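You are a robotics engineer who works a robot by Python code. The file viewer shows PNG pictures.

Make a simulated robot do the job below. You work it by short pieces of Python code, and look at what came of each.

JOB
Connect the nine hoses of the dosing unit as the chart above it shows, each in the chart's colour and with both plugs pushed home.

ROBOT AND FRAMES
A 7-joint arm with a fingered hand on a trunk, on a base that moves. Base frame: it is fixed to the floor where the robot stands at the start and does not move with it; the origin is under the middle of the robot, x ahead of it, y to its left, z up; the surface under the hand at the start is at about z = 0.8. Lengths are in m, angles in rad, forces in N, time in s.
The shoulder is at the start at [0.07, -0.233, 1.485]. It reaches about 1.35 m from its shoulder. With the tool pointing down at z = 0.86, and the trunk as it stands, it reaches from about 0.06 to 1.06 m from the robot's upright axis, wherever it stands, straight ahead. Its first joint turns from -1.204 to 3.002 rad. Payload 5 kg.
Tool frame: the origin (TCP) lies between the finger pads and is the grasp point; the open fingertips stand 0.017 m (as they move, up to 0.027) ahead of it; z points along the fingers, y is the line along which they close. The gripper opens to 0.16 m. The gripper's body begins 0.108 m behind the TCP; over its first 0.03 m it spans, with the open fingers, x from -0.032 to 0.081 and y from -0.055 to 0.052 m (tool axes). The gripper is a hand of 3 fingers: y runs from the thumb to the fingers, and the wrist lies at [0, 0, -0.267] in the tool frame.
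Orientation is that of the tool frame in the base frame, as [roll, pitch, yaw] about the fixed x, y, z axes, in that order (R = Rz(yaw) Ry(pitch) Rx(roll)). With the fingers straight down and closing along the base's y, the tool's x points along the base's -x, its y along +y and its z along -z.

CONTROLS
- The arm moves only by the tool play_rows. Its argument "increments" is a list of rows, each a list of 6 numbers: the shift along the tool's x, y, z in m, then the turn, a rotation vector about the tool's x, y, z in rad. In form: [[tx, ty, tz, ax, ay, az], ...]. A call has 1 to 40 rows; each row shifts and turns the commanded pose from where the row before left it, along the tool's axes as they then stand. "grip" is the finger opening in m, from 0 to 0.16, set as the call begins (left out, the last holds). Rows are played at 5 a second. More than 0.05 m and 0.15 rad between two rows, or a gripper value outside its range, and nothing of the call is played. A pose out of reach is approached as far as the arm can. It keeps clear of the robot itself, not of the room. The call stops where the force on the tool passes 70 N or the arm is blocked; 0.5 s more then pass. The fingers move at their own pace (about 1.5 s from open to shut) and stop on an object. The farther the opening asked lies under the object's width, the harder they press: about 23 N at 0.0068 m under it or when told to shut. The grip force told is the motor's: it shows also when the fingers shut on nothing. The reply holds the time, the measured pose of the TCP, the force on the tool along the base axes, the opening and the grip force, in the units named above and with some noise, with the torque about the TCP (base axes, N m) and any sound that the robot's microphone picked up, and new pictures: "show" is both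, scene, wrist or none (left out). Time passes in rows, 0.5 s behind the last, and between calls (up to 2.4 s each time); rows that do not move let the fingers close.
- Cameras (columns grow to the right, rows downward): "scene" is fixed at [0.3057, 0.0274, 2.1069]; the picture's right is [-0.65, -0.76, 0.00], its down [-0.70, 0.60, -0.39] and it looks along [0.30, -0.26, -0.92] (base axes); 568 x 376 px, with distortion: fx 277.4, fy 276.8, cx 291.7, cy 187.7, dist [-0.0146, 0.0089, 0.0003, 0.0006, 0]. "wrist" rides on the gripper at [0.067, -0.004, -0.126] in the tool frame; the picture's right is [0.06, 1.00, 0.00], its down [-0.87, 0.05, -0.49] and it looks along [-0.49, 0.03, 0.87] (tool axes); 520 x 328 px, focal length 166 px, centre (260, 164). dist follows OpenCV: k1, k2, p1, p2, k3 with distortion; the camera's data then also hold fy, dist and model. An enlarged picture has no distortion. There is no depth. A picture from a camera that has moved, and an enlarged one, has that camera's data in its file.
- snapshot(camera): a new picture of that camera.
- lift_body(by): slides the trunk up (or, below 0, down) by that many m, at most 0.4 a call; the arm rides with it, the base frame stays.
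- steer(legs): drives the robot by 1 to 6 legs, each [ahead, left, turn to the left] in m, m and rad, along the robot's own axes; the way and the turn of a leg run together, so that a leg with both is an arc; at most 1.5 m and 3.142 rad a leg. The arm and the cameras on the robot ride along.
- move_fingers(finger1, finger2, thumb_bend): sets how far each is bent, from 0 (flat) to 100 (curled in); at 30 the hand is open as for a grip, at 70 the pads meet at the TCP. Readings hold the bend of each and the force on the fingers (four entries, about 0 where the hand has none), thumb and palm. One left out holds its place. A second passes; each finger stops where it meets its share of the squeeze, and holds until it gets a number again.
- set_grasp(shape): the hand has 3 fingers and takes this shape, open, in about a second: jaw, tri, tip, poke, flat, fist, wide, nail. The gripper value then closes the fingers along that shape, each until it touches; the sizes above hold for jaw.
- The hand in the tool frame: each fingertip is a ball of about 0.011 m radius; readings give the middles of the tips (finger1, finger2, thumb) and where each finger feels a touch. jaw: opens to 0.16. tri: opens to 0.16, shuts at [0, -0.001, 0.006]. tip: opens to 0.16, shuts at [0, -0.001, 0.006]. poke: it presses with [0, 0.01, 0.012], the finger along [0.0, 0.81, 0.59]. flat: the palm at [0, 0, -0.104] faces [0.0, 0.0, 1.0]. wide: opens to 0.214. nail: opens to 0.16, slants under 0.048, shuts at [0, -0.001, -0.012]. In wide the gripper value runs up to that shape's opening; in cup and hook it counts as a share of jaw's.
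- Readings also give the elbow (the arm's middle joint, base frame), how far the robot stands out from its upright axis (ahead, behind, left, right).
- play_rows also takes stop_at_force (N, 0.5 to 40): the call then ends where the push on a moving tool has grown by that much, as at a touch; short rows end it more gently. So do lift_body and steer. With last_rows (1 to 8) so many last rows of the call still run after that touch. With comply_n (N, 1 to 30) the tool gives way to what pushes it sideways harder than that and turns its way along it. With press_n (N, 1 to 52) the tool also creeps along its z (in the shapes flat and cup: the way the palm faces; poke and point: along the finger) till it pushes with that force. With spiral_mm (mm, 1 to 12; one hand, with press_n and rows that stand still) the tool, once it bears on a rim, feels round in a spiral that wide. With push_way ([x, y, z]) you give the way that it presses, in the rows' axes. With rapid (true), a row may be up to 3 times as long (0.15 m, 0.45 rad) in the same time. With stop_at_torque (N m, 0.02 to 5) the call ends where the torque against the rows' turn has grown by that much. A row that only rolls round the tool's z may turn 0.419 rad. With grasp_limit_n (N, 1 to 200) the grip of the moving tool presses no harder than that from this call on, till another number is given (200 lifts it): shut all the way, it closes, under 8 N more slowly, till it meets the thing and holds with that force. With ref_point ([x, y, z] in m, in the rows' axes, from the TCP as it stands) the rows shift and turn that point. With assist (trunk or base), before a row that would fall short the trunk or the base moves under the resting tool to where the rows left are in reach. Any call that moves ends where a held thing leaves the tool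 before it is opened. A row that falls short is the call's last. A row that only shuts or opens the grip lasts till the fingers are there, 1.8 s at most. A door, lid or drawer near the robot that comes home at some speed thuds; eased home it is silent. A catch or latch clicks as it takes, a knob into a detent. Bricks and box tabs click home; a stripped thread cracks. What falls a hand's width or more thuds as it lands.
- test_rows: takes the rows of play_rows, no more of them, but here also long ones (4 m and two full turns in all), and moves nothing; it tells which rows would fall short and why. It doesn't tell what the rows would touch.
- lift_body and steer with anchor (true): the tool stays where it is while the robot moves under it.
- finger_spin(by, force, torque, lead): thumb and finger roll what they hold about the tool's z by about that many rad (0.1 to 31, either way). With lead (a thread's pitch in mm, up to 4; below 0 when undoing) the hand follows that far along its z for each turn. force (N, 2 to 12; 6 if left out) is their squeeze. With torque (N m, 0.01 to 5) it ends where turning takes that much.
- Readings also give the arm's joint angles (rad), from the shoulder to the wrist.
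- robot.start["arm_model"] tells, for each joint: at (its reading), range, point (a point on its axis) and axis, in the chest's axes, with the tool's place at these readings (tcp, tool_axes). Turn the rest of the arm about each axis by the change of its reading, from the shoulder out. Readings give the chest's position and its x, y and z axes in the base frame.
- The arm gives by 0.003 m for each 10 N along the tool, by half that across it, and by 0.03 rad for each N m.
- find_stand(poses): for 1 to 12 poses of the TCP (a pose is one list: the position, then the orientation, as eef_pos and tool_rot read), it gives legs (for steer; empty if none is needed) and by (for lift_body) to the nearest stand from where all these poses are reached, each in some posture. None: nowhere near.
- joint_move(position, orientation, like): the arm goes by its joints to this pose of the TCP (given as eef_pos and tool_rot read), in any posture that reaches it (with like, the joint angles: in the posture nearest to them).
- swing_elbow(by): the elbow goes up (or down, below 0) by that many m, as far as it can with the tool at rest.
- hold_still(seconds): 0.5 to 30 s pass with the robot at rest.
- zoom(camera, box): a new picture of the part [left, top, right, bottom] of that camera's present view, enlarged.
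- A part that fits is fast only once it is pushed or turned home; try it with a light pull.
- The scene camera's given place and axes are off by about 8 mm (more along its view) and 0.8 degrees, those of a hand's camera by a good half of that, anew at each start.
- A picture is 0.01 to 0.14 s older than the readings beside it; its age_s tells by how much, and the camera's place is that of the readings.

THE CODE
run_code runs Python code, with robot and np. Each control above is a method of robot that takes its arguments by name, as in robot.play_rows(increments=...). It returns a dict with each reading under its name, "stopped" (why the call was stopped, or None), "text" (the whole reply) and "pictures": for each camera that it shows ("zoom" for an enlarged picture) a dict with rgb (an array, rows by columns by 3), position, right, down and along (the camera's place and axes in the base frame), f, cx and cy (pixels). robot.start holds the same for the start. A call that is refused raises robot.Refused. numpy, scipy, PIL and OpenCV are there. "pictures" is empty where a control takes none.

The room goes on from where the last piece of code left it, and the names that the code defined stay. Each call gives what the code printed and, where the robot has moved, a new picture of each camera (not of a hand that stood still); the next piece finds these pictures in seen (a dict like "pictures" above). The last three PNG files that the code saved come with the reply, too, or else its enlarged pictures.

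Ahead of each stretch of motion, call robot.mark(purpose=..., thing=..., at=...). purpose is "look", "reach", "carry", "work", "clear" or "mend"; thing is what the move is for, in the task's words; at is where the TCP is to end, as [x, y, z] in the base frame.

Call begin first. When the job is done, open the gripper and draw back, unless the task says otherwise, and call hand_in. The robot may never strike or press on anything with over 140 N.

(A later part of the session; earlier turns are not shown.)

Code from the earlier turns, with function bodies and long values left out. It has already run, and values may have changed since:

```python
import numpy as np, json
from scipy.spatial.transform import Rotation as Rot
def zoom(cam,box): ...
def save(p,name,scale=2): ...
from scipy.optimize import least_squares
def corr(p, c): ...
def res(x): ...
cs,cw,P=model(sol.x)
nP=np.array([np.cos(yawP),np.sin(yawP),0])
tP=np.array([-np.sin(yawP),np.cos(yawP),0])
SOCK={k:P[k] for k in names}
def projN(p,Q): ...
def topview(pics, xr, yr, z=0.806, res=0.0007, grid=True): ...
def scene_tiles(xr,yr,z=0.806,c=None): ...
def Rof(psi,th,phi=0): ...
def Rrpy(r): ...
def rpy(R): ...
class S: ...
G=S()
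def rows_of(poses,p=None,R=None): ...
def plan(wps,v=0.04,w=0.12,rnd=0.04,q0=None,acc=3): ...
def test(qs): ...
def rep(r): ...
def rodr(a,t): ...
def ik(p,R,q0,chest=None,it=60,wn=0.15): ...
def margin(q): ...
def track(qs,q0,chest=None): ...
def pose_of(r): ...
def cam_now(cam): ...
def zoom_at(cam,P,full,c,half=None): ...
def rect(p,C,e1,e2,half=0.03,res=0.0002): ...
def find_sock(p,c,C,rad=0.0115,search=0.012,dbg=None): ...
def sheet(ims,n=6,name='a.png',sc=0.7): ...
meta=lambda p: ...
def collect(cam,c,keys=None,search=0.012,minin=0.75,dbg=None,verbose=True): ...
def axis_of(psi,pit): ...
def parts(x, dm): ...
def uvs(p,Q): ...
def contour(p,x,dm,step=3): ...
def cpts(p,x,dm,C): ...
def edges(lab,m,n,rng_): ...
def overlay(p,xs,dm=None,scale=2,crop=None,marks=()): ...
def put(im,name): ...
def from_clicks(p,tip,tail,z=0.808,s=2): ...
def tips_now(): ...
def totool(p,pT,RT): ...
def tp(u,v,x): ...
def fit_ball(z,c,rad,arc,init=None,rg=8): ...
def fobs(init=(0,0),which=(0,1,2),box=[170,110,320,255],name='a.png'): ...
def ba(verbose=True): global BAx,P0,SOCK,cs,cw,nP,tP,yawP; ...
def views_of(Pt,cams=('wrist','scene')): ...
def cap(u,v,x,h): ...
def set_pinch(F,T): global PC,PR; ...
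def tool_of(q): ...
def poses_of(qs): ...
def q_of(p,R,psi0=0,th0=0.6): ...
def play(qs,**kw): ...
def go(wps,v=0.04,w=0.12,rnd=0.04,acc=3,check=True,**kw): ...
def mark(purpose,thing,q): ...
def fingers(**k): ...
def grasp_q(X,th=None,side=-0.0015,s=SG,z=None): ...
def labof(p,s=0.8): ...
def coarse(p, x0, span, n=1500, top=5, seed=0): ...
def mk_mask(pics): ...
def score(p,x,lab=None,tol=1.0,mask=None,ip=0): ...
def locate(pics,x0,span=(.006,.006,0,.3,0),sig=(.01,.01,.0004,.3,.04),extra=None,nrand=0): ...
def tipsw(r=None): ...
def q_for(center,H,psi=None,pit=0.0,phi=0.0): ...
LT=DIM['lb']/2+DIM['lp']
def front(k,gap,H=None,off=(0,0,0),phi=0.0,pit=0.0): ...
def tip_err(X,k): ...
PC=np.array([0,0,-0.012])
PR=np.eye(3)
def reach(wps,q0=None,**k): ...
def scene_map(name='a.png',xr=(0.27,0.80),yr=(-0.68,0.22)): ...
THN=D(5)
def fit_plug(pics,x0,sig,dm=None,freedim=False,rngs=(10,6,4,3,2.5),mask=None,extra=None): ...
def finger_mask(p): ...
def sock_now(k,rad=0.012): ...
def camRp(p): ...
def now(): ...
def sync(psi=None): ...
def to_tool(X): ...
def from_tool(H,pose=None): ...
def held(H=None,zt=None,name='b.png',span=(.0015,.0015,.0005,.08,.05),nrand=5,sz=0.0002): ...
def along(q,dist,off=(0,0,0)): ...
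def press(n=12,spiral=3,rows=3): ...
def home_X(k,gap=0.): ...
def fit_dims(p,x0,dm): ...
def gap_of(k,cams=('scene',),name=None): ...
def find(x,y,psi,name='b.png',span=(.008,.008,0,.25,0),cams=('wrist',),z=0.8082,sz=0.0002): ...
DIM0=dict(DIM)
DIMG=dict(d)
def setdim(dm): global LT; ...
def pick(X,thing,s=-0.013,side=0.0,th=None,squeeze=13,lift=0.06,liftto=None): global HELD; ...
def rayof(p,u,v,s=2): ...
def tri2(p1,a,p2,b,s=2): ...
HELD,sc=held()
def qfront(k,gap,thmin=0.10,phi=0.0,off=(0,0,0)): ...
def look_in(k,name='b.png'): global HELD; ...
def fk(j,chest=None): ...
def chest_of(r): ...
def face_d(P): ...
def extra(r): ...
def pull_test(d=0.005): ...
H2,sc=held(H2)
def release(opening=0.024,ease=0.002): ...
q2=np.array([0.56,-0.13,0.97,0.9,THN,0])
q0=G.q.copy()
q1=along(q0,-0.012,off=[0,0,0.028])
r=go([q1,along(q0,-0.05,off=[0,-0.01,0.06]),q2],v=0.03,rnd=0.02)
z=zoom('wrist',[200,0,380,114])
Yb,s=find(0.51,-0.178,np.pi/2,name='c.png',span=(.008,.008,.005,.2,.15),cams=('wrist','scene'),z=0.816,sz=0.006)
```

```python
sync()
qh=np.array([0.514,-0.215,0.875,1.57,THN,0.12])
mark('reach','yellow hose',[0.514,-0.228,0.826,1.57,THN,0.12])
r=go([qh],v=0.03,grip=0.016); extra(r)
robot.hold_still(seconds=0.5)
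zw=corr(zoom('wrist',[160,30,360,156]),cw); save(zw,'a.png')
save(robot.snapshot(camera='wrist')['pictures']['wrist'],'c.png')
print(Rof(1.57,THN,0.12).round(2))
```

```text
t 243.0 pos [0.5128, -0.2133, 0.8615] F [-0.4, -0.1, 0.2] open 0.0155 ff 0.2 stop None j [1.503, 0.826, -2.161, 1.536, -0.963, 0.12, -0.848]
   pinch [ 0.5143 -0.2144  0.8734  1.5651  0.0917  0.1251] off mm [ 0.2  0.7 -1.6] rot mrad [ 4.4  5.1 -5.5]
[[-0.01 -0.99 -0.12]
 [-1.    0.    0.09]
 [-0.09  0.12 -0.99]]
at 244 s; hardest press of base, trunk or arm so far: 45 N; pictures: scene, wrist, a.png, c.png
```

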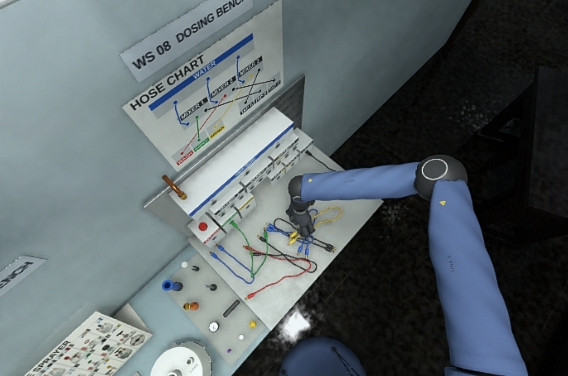

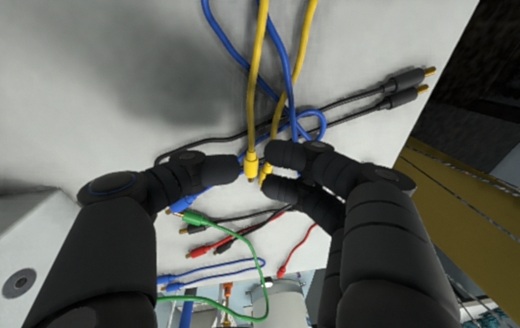

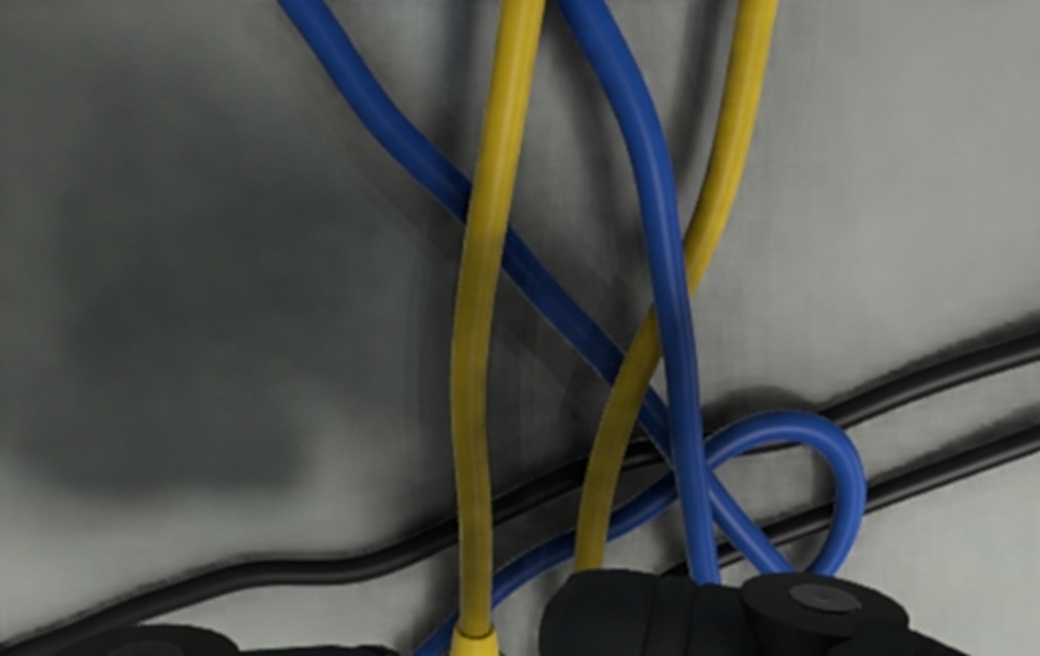

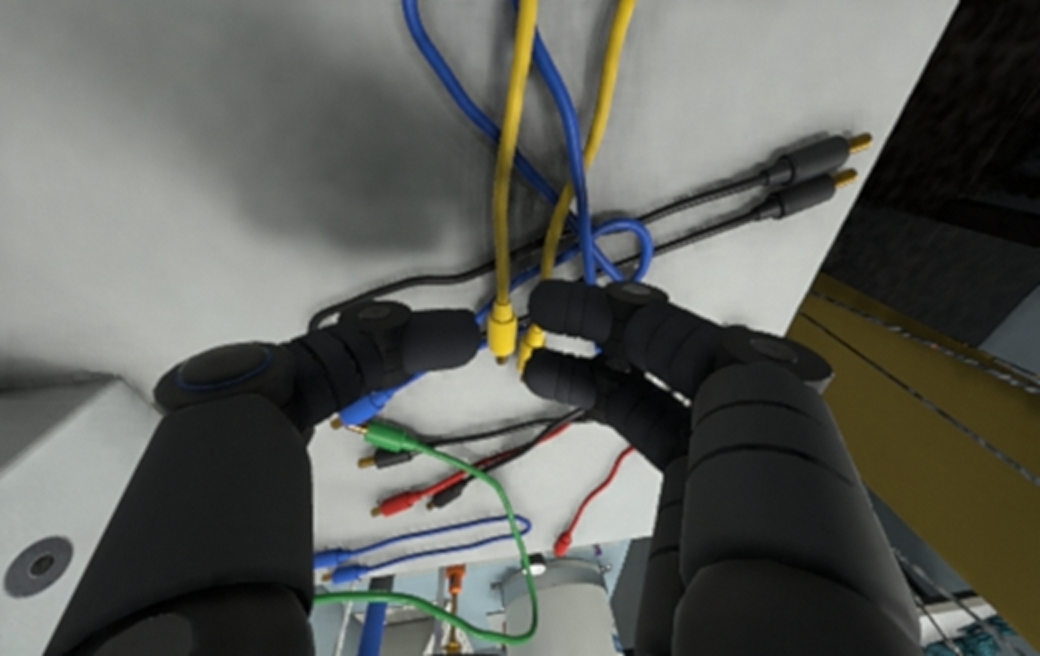

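```python
def onz(p,u,v,z,s=2):
    o,d=rayof(p,u,v,s); return o+d*(z-o[2])/d[2]
for (u,v,w) in [(476,630,30),(474,520,33),(469,400,36),(478,290,38),(492,200,40)]:
    o,d=rayof(zw,u,v); 
    print([onz(zw,u,v,z).round(4).tolist() for z in(0.815,0.822)], 'dia at .82: %.1f'%(w/2/zw['f']*((onz(zw,u,v,0.82)-o)@np.array(zw['along']))*1000))
print('Ya'); 
for (u,v,w) in [(589,565,28),(600,480,30),(630,390,31)]:
    o,d=rayof(zw,u,v); print(onz(zw,u,v,0.816).round(4),'dia at .816: %.1f'%(w/2/zw['f']*((onz(zw,u,v,0.816)-o)@np.array(zw['along']))*1000))
Yb,s=find(Yb[0],Yb[1],Yb[3],name='b.png',span=(.003,.003,.003,.1,.1),z=0.819,sz=0.004)
```

```text
[[0.5117, -0.1961, 0.815], [0.5123, -0.2002, 0.822]] dia at .82: 6.3
[[0.5128, -0.2214, 0.815], [0.5133, -0.2244, 0.822]] dia at .82: 6.3
[[0.5143, -0.2448, 0.815], [0.5148, -0.2468, 0.822]] dia at .82: 6.4
[[0.5132, -0.2633, 0.815], [0.5137, -0.2645, 0.822]] dia at .82: 6.3
[[0.5113, -0.2768, 0.815], [0.5119, -0.2774, 0.822]] dia at .82: 6.3
Ya
[ 0.4887 -0.212   0.816 ] dia at .816: 5.8
[ 0.4884 -0.2303  0.816 ] dia at .816: 5.9
[ 0.4847 -0.2476  0.816 ] dia at .816: 5.7
plug [ 0.5121 -0.1782  0.8185  1.5902 -0.1635] score 0.94
at 244 s; hardest press of base, trunk or arm so far: 45 N; pictures: b.png
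```

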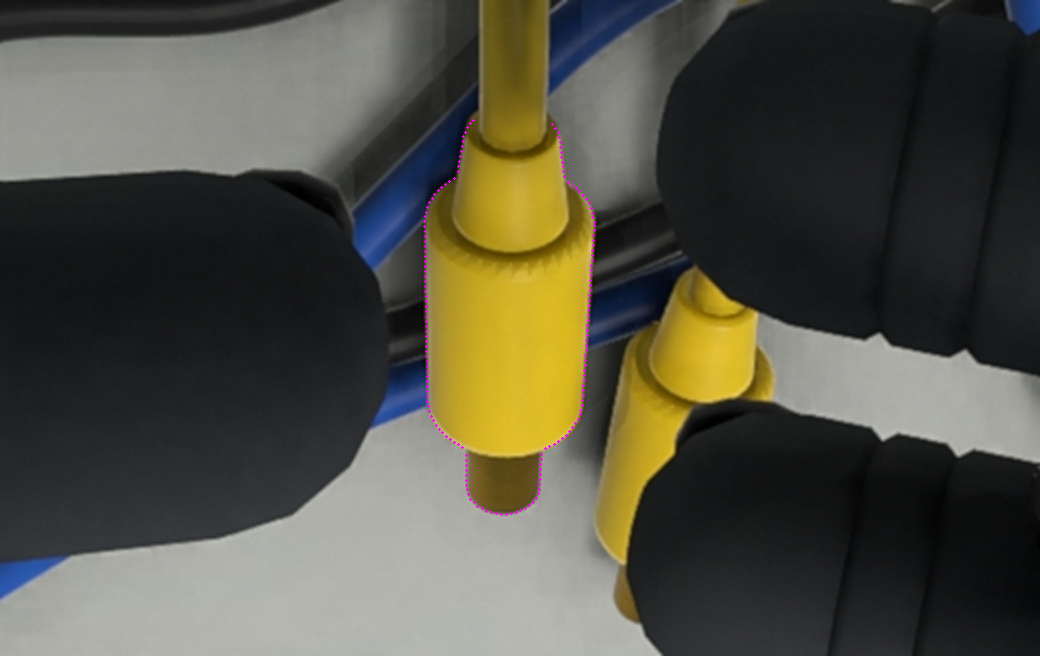

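```python
sync()
qg=np.array([0.5142,-0.232,0.828,1.56,0.03,0.06])
r=go([qg+[0,0.002,0.018,0,0,0],qg],v=0.012,rnd=0.01,acc=2); 
r=robot.play_rows(increments=[[0]*6],grip=0.0,grasp_limit_n=8); G.last=r; tipsw()
z=zoom('wrist',[190,110,330,200]); save(z,'a.png')
```

```text
t 245.0 pos [0.5104, -0.2298, 0.8158] F [-0.3, 0.2, 1.1] open 0.0156 ff 0.1 stop None j [1.445, 0.822, -2.175, 1.527, -0.894, -0.005, -0.859]
   pinch [ 0.5111 -0.2302  0.8278  1.5674  0.032   0.0556] off mm [-3.1  1.8 -0.2] rot mrad [ 2.  -4.5  7.3]
  F [-0.6, 0.8, 0.8] forces [0.0, 0.0, 0.1] ff 7.9 tips [[0.0154, 0.0073, -0.0099], [-0.0151, 0.0077, -0.0096], [0.0003, -0.012, -0.0117]] 
  world [[0.5034, -0.2454, 0.826], [0.5031, -0.2149, 0.8267], [0.5228, -0.2304, 0.8272]] touch [] t 246.6
at 247 s; hardest press of base, trunk or arm so far: 45 N; pictures: scene, wrist, a.png
```

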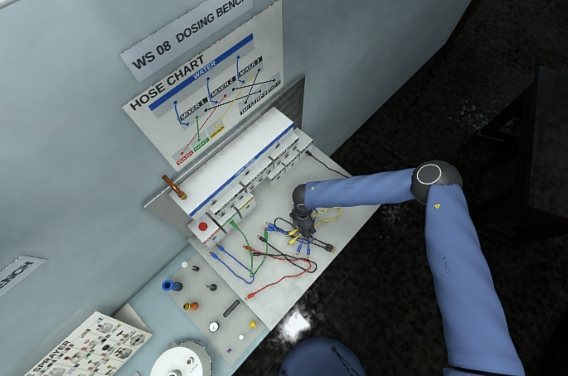

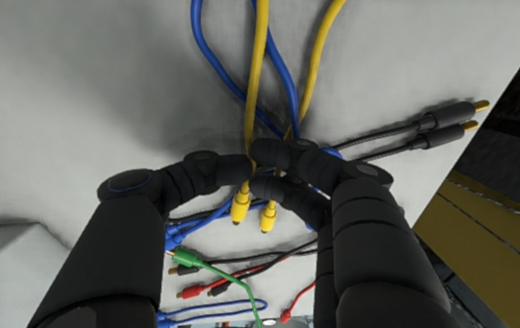

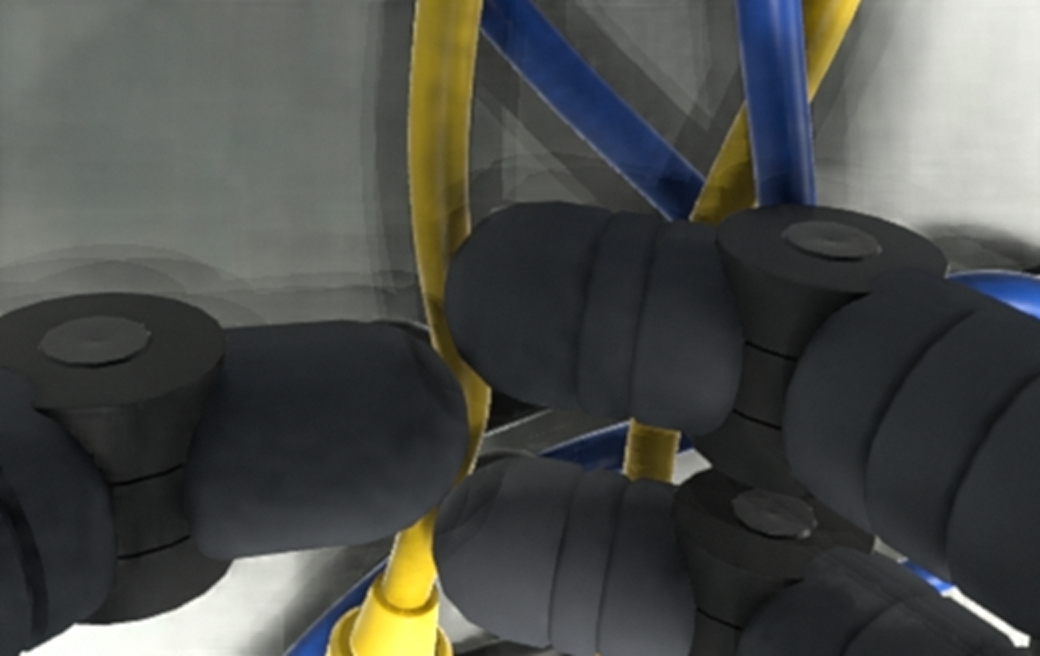

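```python
sync()
mark('carry','yellow hose',[0.62,-0.31,0.815,0.7,THN,0])
r=go([G.q+[0.006,-0.003,0.045,-0.05,0.05,-0.05]],v=0.015); tipsw()
save(robot.snapshot(camera='wrist')['pictures']['wrist'],'c.png')
```

```text
t 248.7 pos [0.5172, -0.2341, 0.8595] F [0.1, -0.5, -0.5] open 0.0 ff 7.9 stop None j [1.489, 0.894, -2.147, 1.595, -0.885, -0.009, -0.824]
   pinch [ 0.5172 -0.2351  0.8715  1.5133  0.079   0.0086] off mm [-2.  -0.4 -1.6] rot mrad [-2.   4.8 -4.7]
  F [0.1, -0.5, -0.5] forces [0.0, 0.1, 0.0] ff 7.9 tips [[0.0154, 0.0073, -0.0099], [-0.0156, 0.0084, -0.0108], [0.0004, -0.0114, -0.0117]] 
  world [[0.5091, -0.2498, 0.8682], [0.5098, -0.2189, 0.8716], [0.5286, -0.2361, 0.871]] touch [] t 248.7
at 249 s; hardest press of base, trunk or arm so far: 45 N; pictures: scene, wrist, c.png
```

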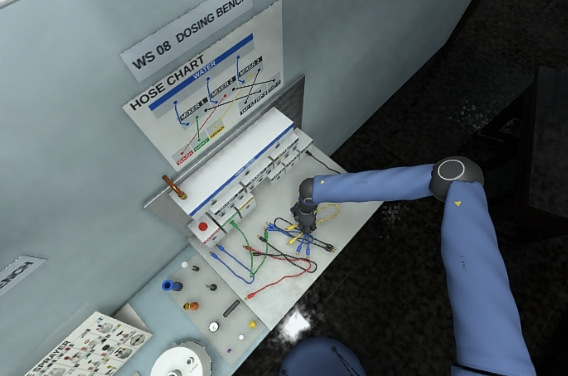

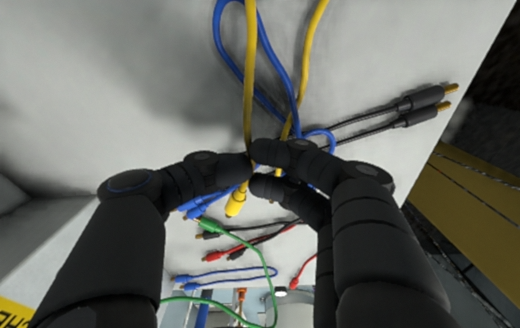

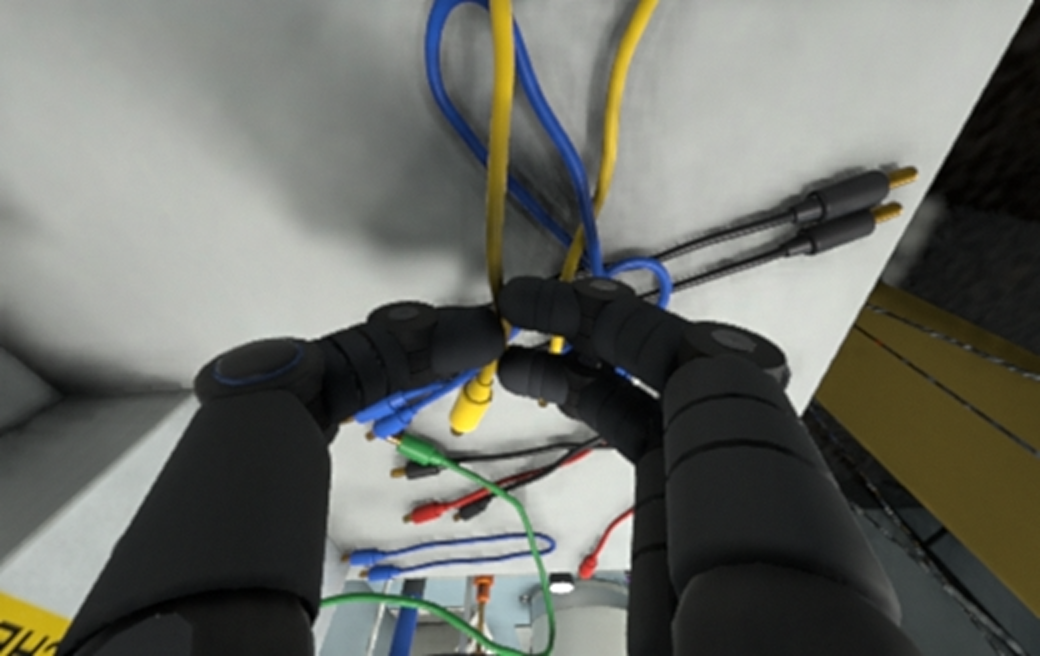

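```python
sync()
qd=np.array([0.61,-0.315,0.814,0.75,THN,0])
r=go([[0.57,-0.275,0.872,1.1,THN,0],qd+[0,0,0.025,0,0,0],qd],v=0.025,w=0.1,rnd=0.02); tipsw()
save(robot.snapshot(camera='wrist')['pictures']['wrist'],'b.png')
r=robot.play_rows(increments=[[0]*6],grip=0.026); G.last=r
save(robot.snapshot(camera='wrist')['pictures']['wrist'],'c.png')
```

```text
t 251.4 pos [0.6108, -0.3142, 0.8013] F [-0.3, 0.1, 2.0] open 0.0 ff 7.7 stop None j [1.325, 0.829, -2.007, 1.236, -0.852, 0.052, -0.3]
   pinch [ 0.6101 -0.3149  0.8133  0.7525  0.085  -0.0006] off mm [ 0.   0.1 -0.7] rot mrad [-2.   1.3  2.5]
  F [-0.3, 0.1, 2.0] forces [1.1, 0.0, 0.1] ff 7.7 tips [[0.0147, 0.0068, -0.0115], [-0.0144, 0.007, -0.0104], [0.0004, -0.0114, -0.0117]] 
  world [[0.5947, -0.3199, 0.8115], [0.6158, -0.2999, 0.8129], [0.6176, -0.3235, 0.8129]] touch [[0.5952, -0.3281, 0.8005], None, None] t 251.4
at 253 s; hardest press of base, trunk or arm so far: 45 N; pictures: scene, wrist, b.png, c.png
```

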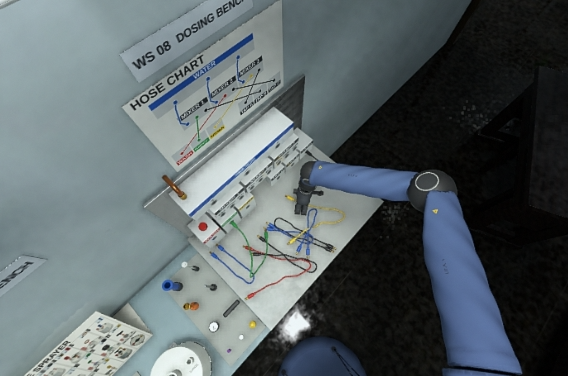

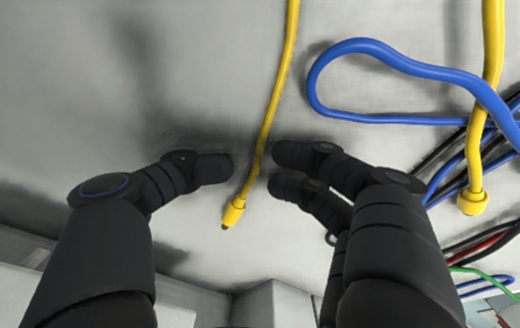

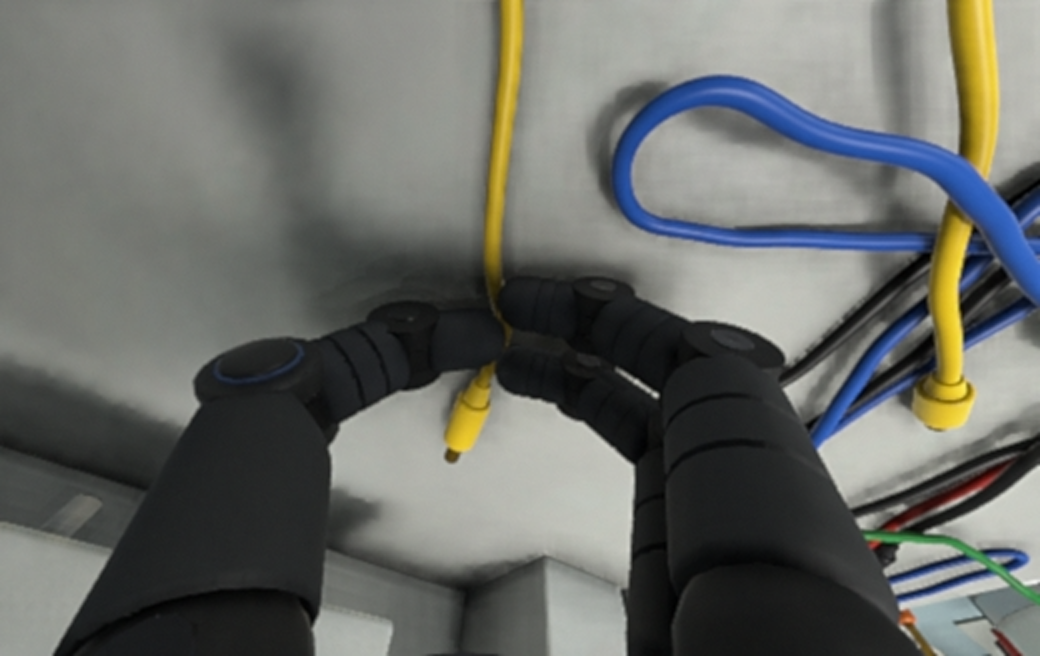

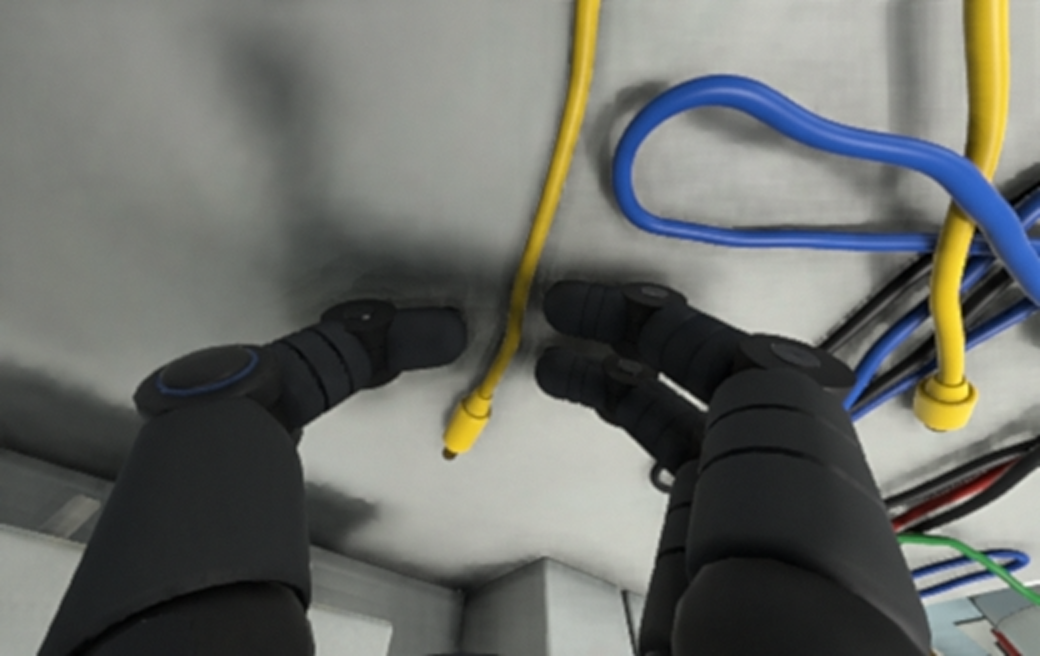

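```python
def cyl_pts(c,a,h,rad):
    u=np.cross(a,[0.3,0.2,1.]); u/=np.linalg.norm(u); v=np.cross(a,u); t=np.linspace(0,2*np.pi,36,endpoint=False)
    return np.concatenate([c+a*s+rad*(np.outer(np.cos(t),u)+np.outer(np.sin(t),v)) for s in np.linspace(-h,h,9)])
def box_d(P,z0,z1,y0,y1):
    d=-(P-SOCK['W1'])@nP; t=(P-SOCK['W1'])@tP+SOCK['W1'][1]
    e=np.stack([d,np.maximum(z0-P[:,2],P[:,2]-z1),np.maximum(y0-t,t-y1)],1)
    return (np.linalg.norm(np.maximum(e,0),axis=1)+np.minimum(e.max(1),0)).min()
def arm_clear(j,tcp=None,chest=None):
    P,A,T=fk(j,chest); 
    if tcp is not None: P=P+(tcp-P[7])
    seg=lambda a,b,rad:cyl_pts((a+b)/2,(b-a)/np.linalg.norm(b-a),np.linalg.norm(b-a)/2,rad)
    parts={'j5':cyl_pts(P[4],A[4],0.055,0.047),'fore':seg(P[4],P[4]+(P[3]-P[4])*0.4,0.054),'l56':seg(P[4],P[5],0.045),'j6':cyl_pts(P[5],A[5],0.047,0.042),'l7':seg(P[5],P[7]-T[:,2]*0.167,0.04)}
    return {k:round(1000*min(box_d(v,1.158,1.225,-0.42,0.125),box_d(v,1.009,1.085,-0.44,0.05)),1) for k,v in parts.items()}
def ik(q,j0,chest=None):
    p,R=tool_of(q); j0=np.array(j0); e0=fk(j0,chest)[0][3]
    def f(j):
        P,A,T=fk(j,chest); return np.r_[(P[7]-p)*100,Rot.from_matrix(T@R.T).as_rotvec()*30,(j-j0)*0.3]
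    return least_squares(f,j0).x
def clear_at(q,r=None):
    r=r or G.last; ch=chest_of(r); j=ik(q,r['joint angles'],ch); return arm_clear(j,tool_of(q)[0],ch)
print('start of press',arm_clear([1.482, 0.429, -2.119, 1.311, -0.92, -0.014, 0.852],np.array([0.6833,0.0028,0.8739])))
print('end',arm_clear([1.473, 0.45, -2.1, 1.332, -0.878, -0.094, 0.834],np.array([0.6986,0.0055,0.8765])))
p=corr(robot.snapshot(camera='wrist')['pictures']['wrist'],cw)
X0=from_clicks(p,(449,455),(484,395)); print(X0)
X,s=find(X0[0],X0[1],X0[3])
Hs=(np.array([-0.0145,-0.001,-0.0053]),np.array([-0.995,0.07,0.05]))
for k in('KIT','WASH','TA','TB','M1H','M2H','M3O'):
    for th in(0.1,0.15,0.2):
        q=front(k,-0.014,H=Hs); q[4]=th; print(k,th,clear_at(q))
```

```text
start of press {'j5': np.float64(3.1), 'fore': np.float64(40.4), 'l56': np.float64(22.6), 'j6': np.float64(6.6), 'l7': np.float64(16.5)}
end {'j5': np.float64(9.7), 'fore': np.float64(46.8), 'l56': np.float64(28.0), 'j6': np.float64(11.2), 'l7': np.float64(14.4)}
[ 0.6607 -0.2878  0.808   0.3717  0.    ]
plug [ 0.6598 -0.2883  0.8083  0.3698  0.0137] score 0.93
KIT 0.1 {'j5': np.float64(-5.6), 'fore': np.float64(35.3), 'l56': np.float64(8.6), 'j6': np.float64(-4.6), 'l7': np.float64(3.1)}
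KIT 0.15 {'j5': np.float64(3.6), 'fore': np.float64(47.3), 'l56': np.float64(21.4), 'j6': np.float64(5.6), 'l7': np.float64(11.0)}
KIT 0.2 {'j5': np.float64(17.1), 'fore': np.float64(58.9), 'l56': np.float64(34.2), 'j6': np.float64(17.9), 'l7': np.float64(19.0)}
WASH 0.1 {'j5': np.float64(-15.8), 'fore': np.float64(18.1), 'l56': np.float64(5.3), 'j6': np.float64(-6.6), 'l7': np.float64(16.2)}
WASH 0.15 {'j5': np.float64(-5.5), 'fore': np.float64(28.5), 'l56': np.float64(18.3), 'j6': np.float64(4.3), 'l7': np.float64(27.5)}
WASH 0.2 {'j5': np.float64(4.1), 'fore': np.float64(39.2), 'l56': np.float64(31.2), 'j6': np.float64(17.2), 'l7': np.float64(39.9)}
TA 0.1 {'j5': np.float64(7.9), 'fore': np.float64(58.7), 'l56': np.float64(9.5), 'j6': np.float64(-1.3), 'l7': np.float64(3.1)}
TA 0.15 {'j5': np.float64(22.1), 'fore': np.float64(71.3), 'l56': np.float64(21.8), 'j6': np.float64(10.4), 'l7': np.float64(11.0)}
TA 0.2 {'j5': np.float64(36.1), 'fore': np.float64(83.9), 'l56': np.float64(34.4), 'j6': np.float64(22.9), 'l7': np.float64(19.0)}
TB 0.1 {'j5': np.float64(17.7), 'fore': np.float64(58.1), 'l56': np.float64(9.5), 'j6': np.float64(6.6), 'l7': np.float64(3.1)}
TB 0.15 {'j5': np.float64(32.8), 'fore': np.float64(75.0), 'l56': np.float64(21.8), 'j6': np.float64(17.9), 'l7': np.float64(11.0)}
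TB 0.2 {'j5': np.float64(47.6), 'fore': np.float64(90.7), 'l56': np.float64(34.4), 'j6': np.float64(28.5), 'l7': np.float64(19.0)}
M1H 0.1 {'j5': np.float64(109.9), 'fore': np.float64(120.4), 'l56': np.float64(63.7), 'j6': np.float64(26.4), 'l7': np.float64(3.1)}
M1H 0.15 {'j5': np.float64(109.6), 'fore': np.float64(124.9), 'l56': np.float64(65.2), 'j6': np.float64(32.1), 'l7': np.float64(11.0)}
M1H 0.2 {'j5': np.float64(110.1), 'fore': np.float64(129.7), 'l56': np.float64(68.5), 'j6': np.float64(39.2), 'l7': np.float64(19.0)}
M2H 0.1 {'j5': np.float64(113.6), 'fore': np.float64(125.2), 'l56': np.float64(65.9), 'j6': np.float64(25.1), 'l7': np.float64(3.1)}
M2H 0.15 {'j5': np.float64(114.7), 'fore': np.float64(131.5), 'l56': np.float64(67.9), 'j6': np.float64(30.3), 'l7': np.float64(11.0)}
M2H 0.2 {'j5': np.float64(116.0), 'fore': np.float64(138.0), 'l56': np.float64(71.4), 'j6': np.float64(37.2), 'l7': np.float64(19.0)}
M3O 0.1 {'j5': np.float64(114.3), 'fore': np.float64(129.2), 'l56': np.float64(64.1), 'j6': np.float64(24.7), 'l7': np.float64(3.1)}
M3O 0.15 {'j5': np.float64(122.5), 'fore': np.float64(139.1), 'l56': np.float64(69.3), 'j6': np.float64(28.8), 'l7': np.float64(11.1)}
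M3O 0.2 {'j5': np.float64(131.4), 'fore': np.float64(149.5), 'l56': np.float64(75.0), 'j6': np.float64(35.3), 'l7': np.float64(19.1)}
at 253 s; hardest press of base, trunk or arm so far: 45 N; pictures: b.png
```

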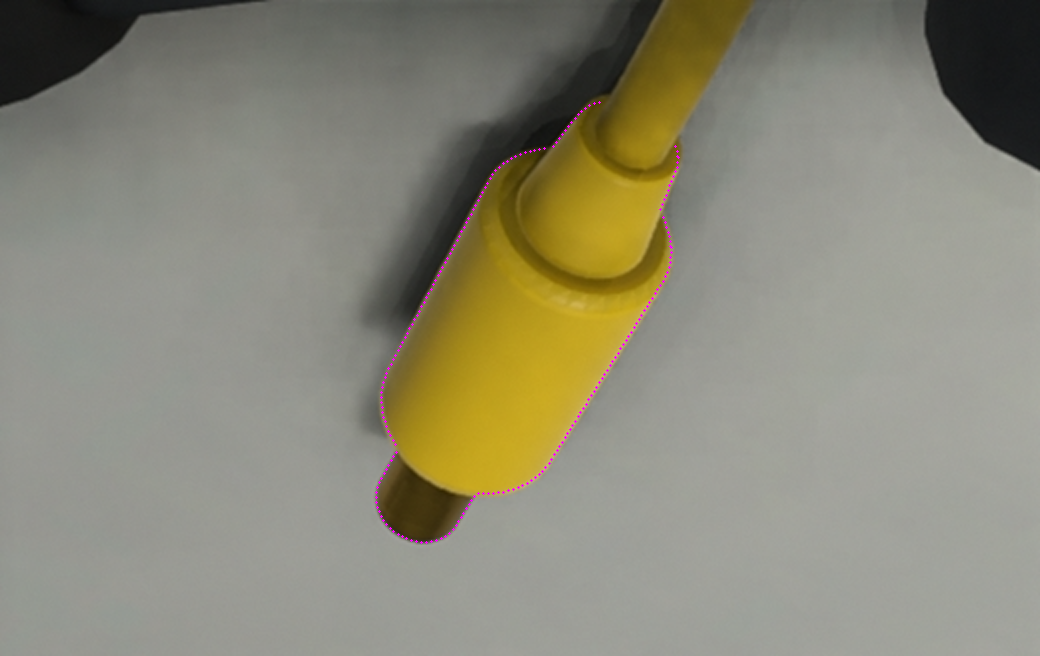

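```python
def pick2(X,thing,s=-0.012,side=0.0,th=None,via=None,z=0.812):
    global HELD
    gq=grasp_q(X,th=THN if th is None else th,side=side,s=s,z=z); sync(); gq[3]+=2*np.pi*np.round((G.q[3]-gq[3])/(2*np.pi))
    mark('reach',thing,gq)
    go(([] if via is None else via)+[gq+[0,0,0.016,0,0,0],gq+[0,0,0.007,0,0,0]],v=0.016,w=0.1,rnd=0.01,acc=2); sync()
    r=go([gq+[0,0,-0.004,0,0,0]],v=0.004,acc=1,stop_at_force=3.0,check=False)
    r=robot.play_rows(increments=[[0,0,0,0,0,0]],grip=0.0,grasp_limit_n=5,press_n=3); G.last=r; tipsw(); extra(r)
    HELD=to_tool(X); H,sc=held(HELD,span=(.003,.003,.0003,.25,.05),nrand=10); HELD=H; sync()
    return H,sc
sync()
pick2(X,'yellow hose plug',via=[G.q+[0.006,0.004,0.012,-0.1,0,0]])
```

```text
t 254.7 pos [0.6516, -0.2924, 0.8054] F [0.1, -0.2, -0.2] open 0.0257 ff 0.0 stop None j [1.293, 0.773, -1.92, 1.162, -0.899, 0.009, 0.061]
   pinch [ 0.6505 -0.2928  0.8173  0.3674  0.095  -0.0016] off mm [ 2.  -0.1 -1.6] rot mrad [ 1.3 -7.8 -2.4]
t 255.9 pos [0.6509, -0.293, 0.8012] F [0.5, -0.6, 1.0] open 0.0258 ff 0.1 stop stopped in row 3: the force on the tool changed by as much as was asked; the commanded pose now lies on the row's line, as far along as the tool got j [1.285, 0.77, -1.918, 1.155, -0.894, 0.007, 0.058]
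   pinch [ 0.6499 -0.2934  0.8131  0.3684  0.093  -0.0016] off mm [0. 0. 0.] rot mrad [0. 0. 0.]
  F [-0.6, -0.3, 2.4] forces [2.3, 2.8, 4.9] ff 4.2 tips [[0.015, 0.0077, -0.012], [-0.0154, 0.0149, -0.0117], [0.0006, -0.0194, -0.0123]] 
  world [[0.6313, -0.2922, 0.8093], [0.657, -0.2747, 0.8119], [0.6544, -0.3124, 0.811]] touch [[0.6341, -0.2952, 0.8042], [0.6609, -0.2814, 0.8092], [0.6536, -0.3028, 0.809]] t 257.7
held [ 0.6633 -0.2901  0.8087  0.4944  0.0229] score 0.73 in tool mm [-15.7  -1.4  -4.8] [-0.989  0.127  0.07 ]
at 258 s; hardest press of base, trunk or arm so far: 45 N; pictures: scene, wrist, b.png
```

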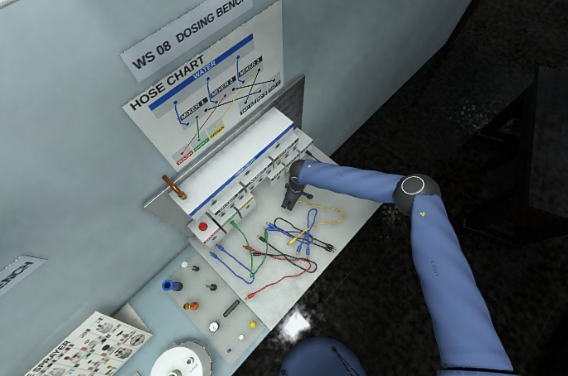

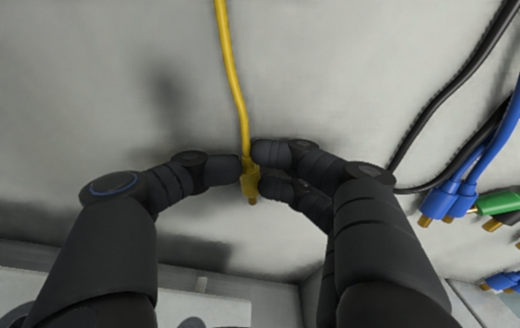

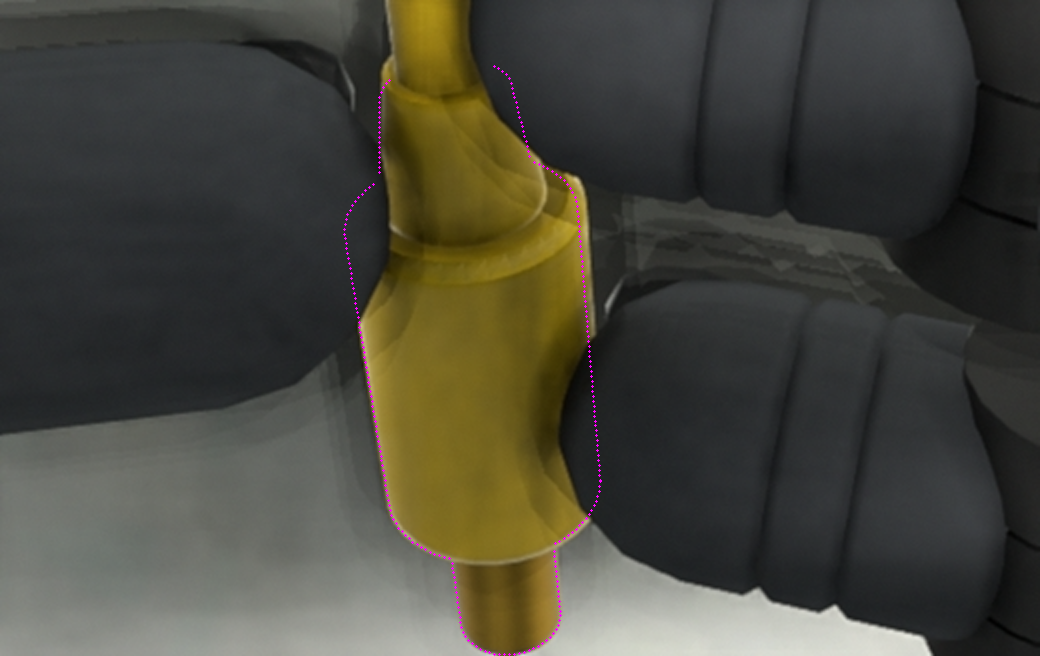

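```python
sync()
qf=qfront('KIT',0.025,thmin=0.2); print(qf)
mark('carry','yellow hose plug to KITCHEN',qfront('KIT',0.0,thmin=0.2))
r=go([G.q+[0,0,0.012,0,0,0]],v=0.005,acc=2,grip=0.0,grasp_limit_n=12); tipsw()
r=go([[0.64,-0.27,0.89,0.3,0.12,0],[0.645,-0.14,0.90,0.05,0.18,0],qf],v=0.025,w=0.1); tipsw(); extra(r)
robot.hold_still(seconds=0.5)
HELD,sc=held(name='c.png',zt=-0.006,sz=0.001)
OFF,e,inl=look_in('KIT')
scene_map('a.png')
print(clear_at(qfront('KIT',-0.014,thmin=0.2)))
```

```text
[ 0.6648 -0.0979  0.8856 -0.0329  0.2011  0.    ]
t 258.8 pos [0.6505, -0.2928, 0.8113] F [-0.5, 0.0, 0.3] open 0.0058 ff 8.5 stop None j [1.295, 0.777, -1.911, 1.166, -0.913, 0.014, 0.058]
   pinch [ 0.6495 -0.2932  0.8233  0.3661  0.09    0.0056] off mm [ 1.9  1.5 -3.1] rot mrad [ 4.9  6.  -1.2]
  F [-0.5, 0.0, 0.3] forces [1.7, 3.5, 6.8] ff 8.5 tips [[0.015, 0.0077, -0.012], [-0.0154, 0.0149, -0.0117], [0.0001, -0.0183, -0.0126]] 
  world [[0.6328, -0.2914, 0.8219], [0.6585, -0.2738, 0.8244], [0.6559, -0.3104, 0.8237]] touch [[0.6398, -0.2952, 0.8194], [0.6621, -0.2812, 0.8218], [0.6549, -0.3022, 0.8212]] t 258.8
t 261.7 pos [0.6696, -0.0969, 0.8713] F [-0.4, -0.2, 0.6] open 0.0058 ff 8.1 stop None j [1.3, 0.668, -1.775, 1.403, -1.019, -0.283, 0.723]
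   pinch [ 0.6673 -0.0968  0.8831 -0.0343  0.193   0.0016] off mm [ 2.4  1.1 -2.6] rot mrad [ 1.8  8.  -1.4]
  F [-0.4, -0.2, 0.6] forces [1.6, 4.2, 6.6] ff 8.1 tips [[0.015, 0.0077, -0.012], [-0.0154, 0.0149, -0.0117], [0.0001, -0.0183, -0.0126]] 
  world [[0.6529, -0.0886, 0.8802], [0.683, -0.0825, 0.8858], [0.6665, -0.1151, 0.8836]] touch [[0.658, -0.0951, 0.8788], [0.6843, -0.09, 0.8829], [0.6705, -0.1068, 0.8818]] t 261.7
held [ 0.6795 -0.0987  0.8798  0.0912  0.1276] score 0.94 in tool mm [-13.8  -0.6  -6.1] [-0.99   0.122  0.064]
held [ 0.6794 -0.0987  0.8798  0.0916  0.1278] score 0.96 in tool mm [-13.8  -0.6  -6.1] [-0.99   0.122  0.064]
tip rel socket mm: in -26.9 left 1.2 up -1.9 | yaw -0.004 pitch 0.128
socket seen: left -0.4 up -0.1  r 12.2 inl 1.00
  tip rel SEEN socket: in -26.9 left 1.7 up -1.8
{'j5': np.float64(15.9), 'fore': np.float64(56.4), 'l56': np.float64(34.6), 'j6': np.float64(19.4), 'l7': np.float64(18.7)}
at 262 s; hardest press of base, trunk or arm so far: 45 N; pictures: scene, wrist, c.png, b.png, a.png
```

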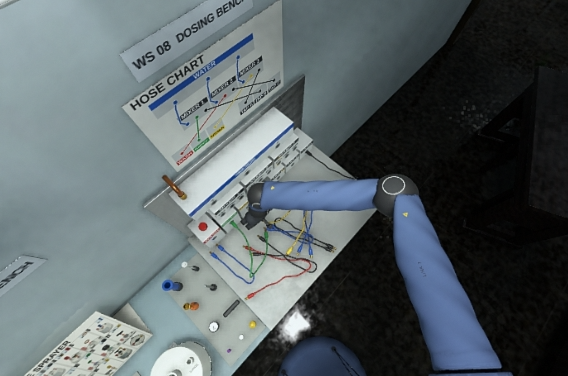

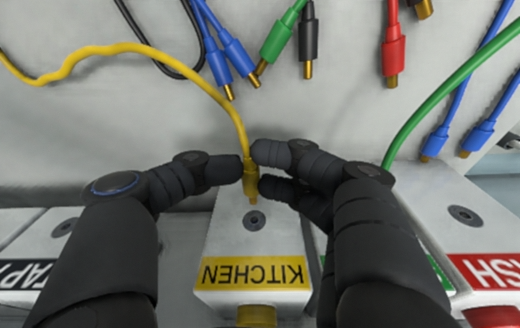

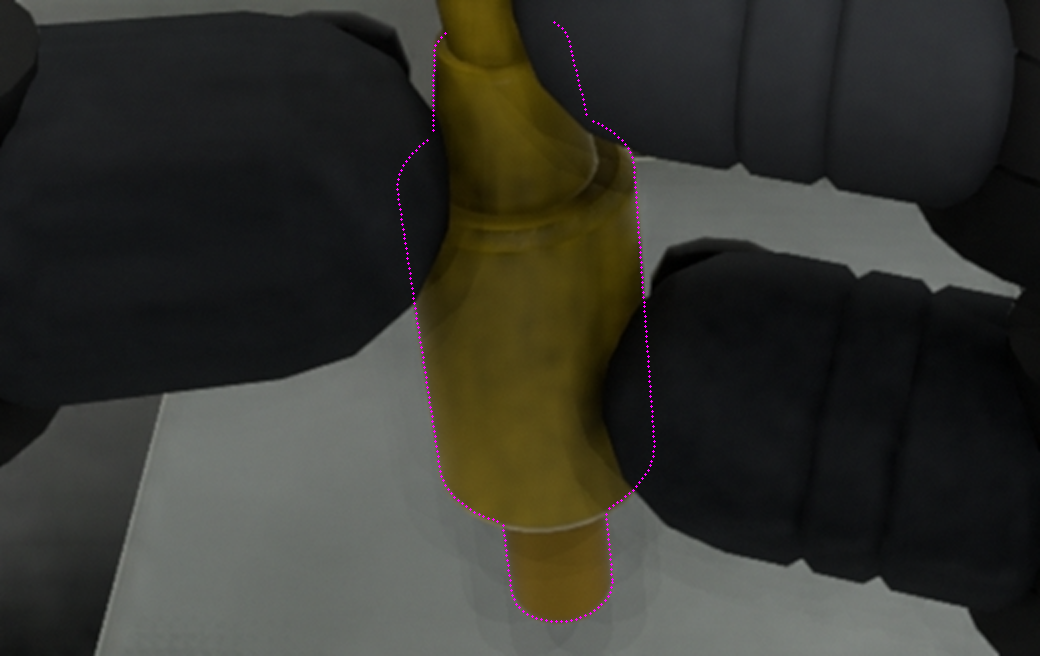

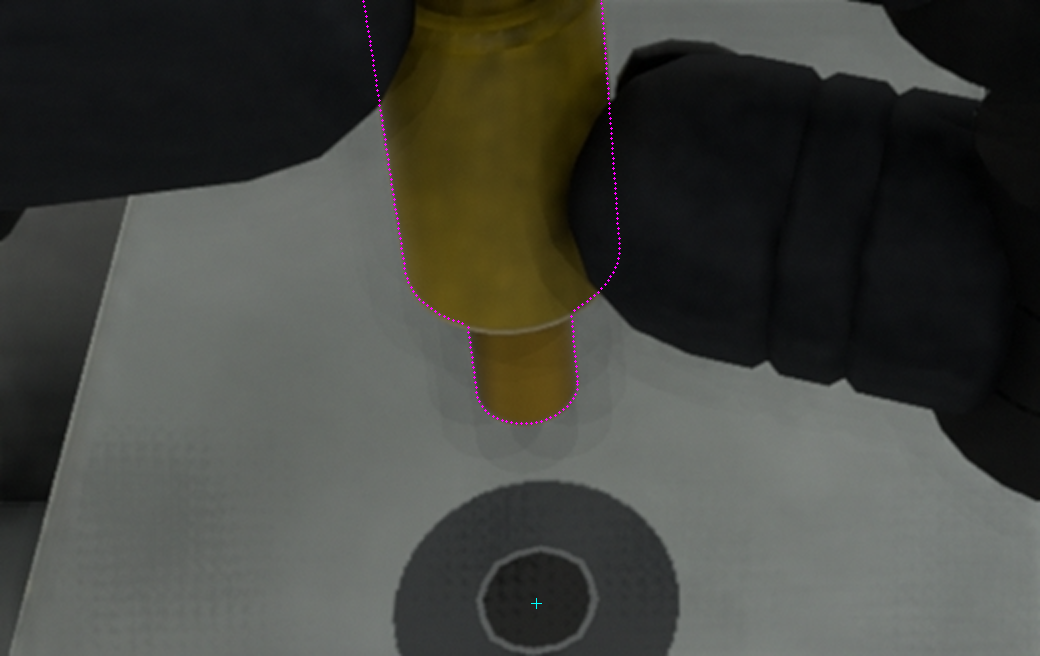

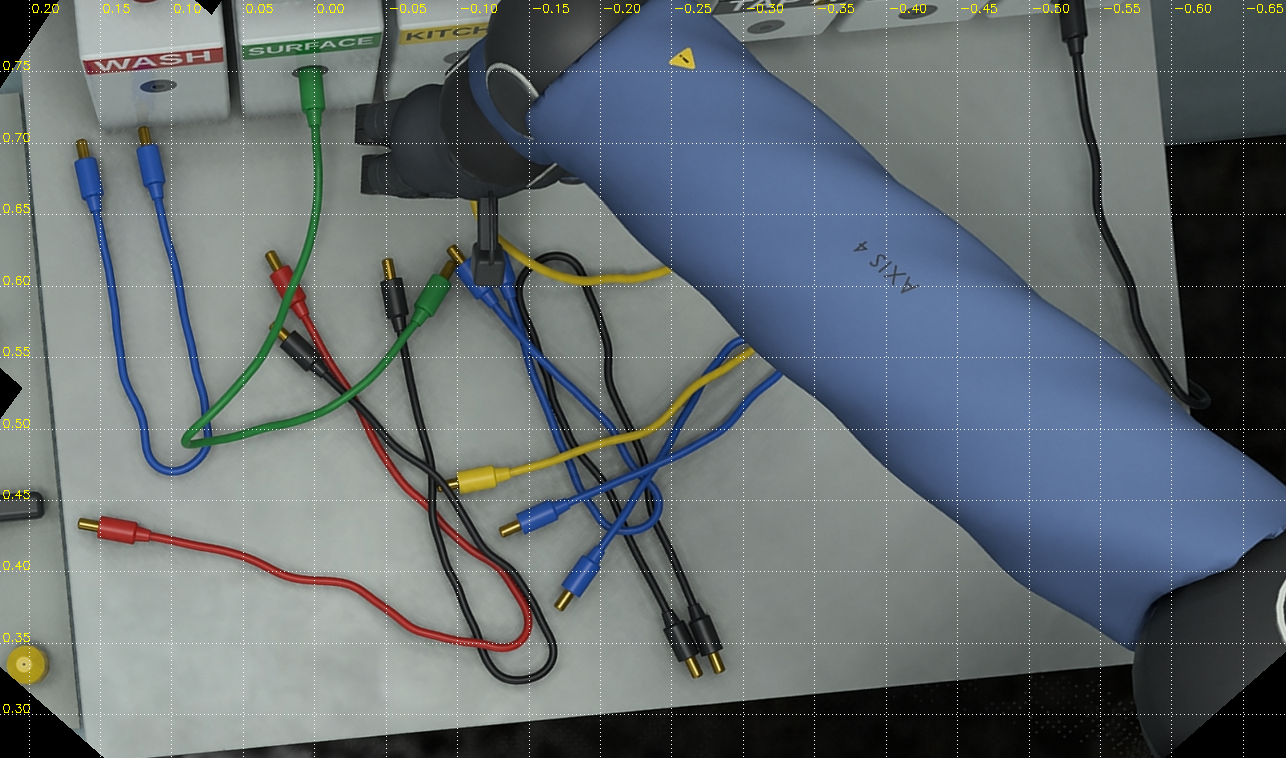

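```python
def tipW(H=None):
    H=H or HELD; p,R=tool_of(G.q); return p+R@(H[0]+H[1]*LT)
def q_tip(tip,psi,th,phi,H=None):
    H=H or HELD; R=Rof(psi,th,phi)@PR.T; return np.r_[tip-R@(H[0]+H[1]*LT)+R@PC,psi,th,phi]
def look_in(k,name='b.png',free=True):
    global HELD
    HELD,sc=held(name=None,sz=0.0007 if free else 0.0002); X=from_tool(HELD); t=tip_err(X,k); Q,inl,p=sock_now(k); e=t-(Q-SOCK[k])
    print('  tip rel SEEN socket: in %.1f left %.1f up %.1f'%(e@nP*1000,e@tP*1000,e[2]*1000))
    V=views_of(X[:3]+axis_of(X[3],X[4])*0.02,('wrist',))[0]
    if name: put(overlay(V,[X],marks=[Q]),name)
    sync(); return Q-SOCK[k],e,inl
sync()
q=q_tip(SOCK['KIT']+OFF-nP*0.004,G.q[3]+0.03,0.195,0); print(q)
go([q],v=0.008,w=0.04,acc=2); robot.hold_still(seconds=0.5)
OFF,e,inl=look_in('KIT')
```

```text
[ 0.6878 -0.0984  0.8847 -0.0019  0.195   0.    ]
t 263.6 pos [0.6929, -0.0974, 0.8708] F [0.3, -0.5, -0.2] open 0.0058 ff 8.4 stop None j [1.311, 0.637, -1.787, 1.335, -1.007, -0.246, 0.668]
   pinch [ 0.6906 -0.0974  0.8826 -0.0043  0.193   0.0016] off mm [ 2.8  1.  -2.1] rot mrad [ 1.6  2.  -2.4]
held [ 0.7043 -0.0979  0.8822  0.1168  0.1165] score 0.91 in tool mm [-14.1  -0.6  -6.4] [-0.99   0.12   0.078]
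tip rel socket mm: in -2.1 left 0.4 up 0.1 | yaw 0.022 pitch 0.117
socket seen: left -0.6 up 1.4  r 12.1 inl 0.85
  tip rel SEEN socket: in -2.1 left 1.0 up -1.3
at 264 s; hardest press of base, trunk or arm so far: 45 N; pictures: scene, wrist, b.png
```

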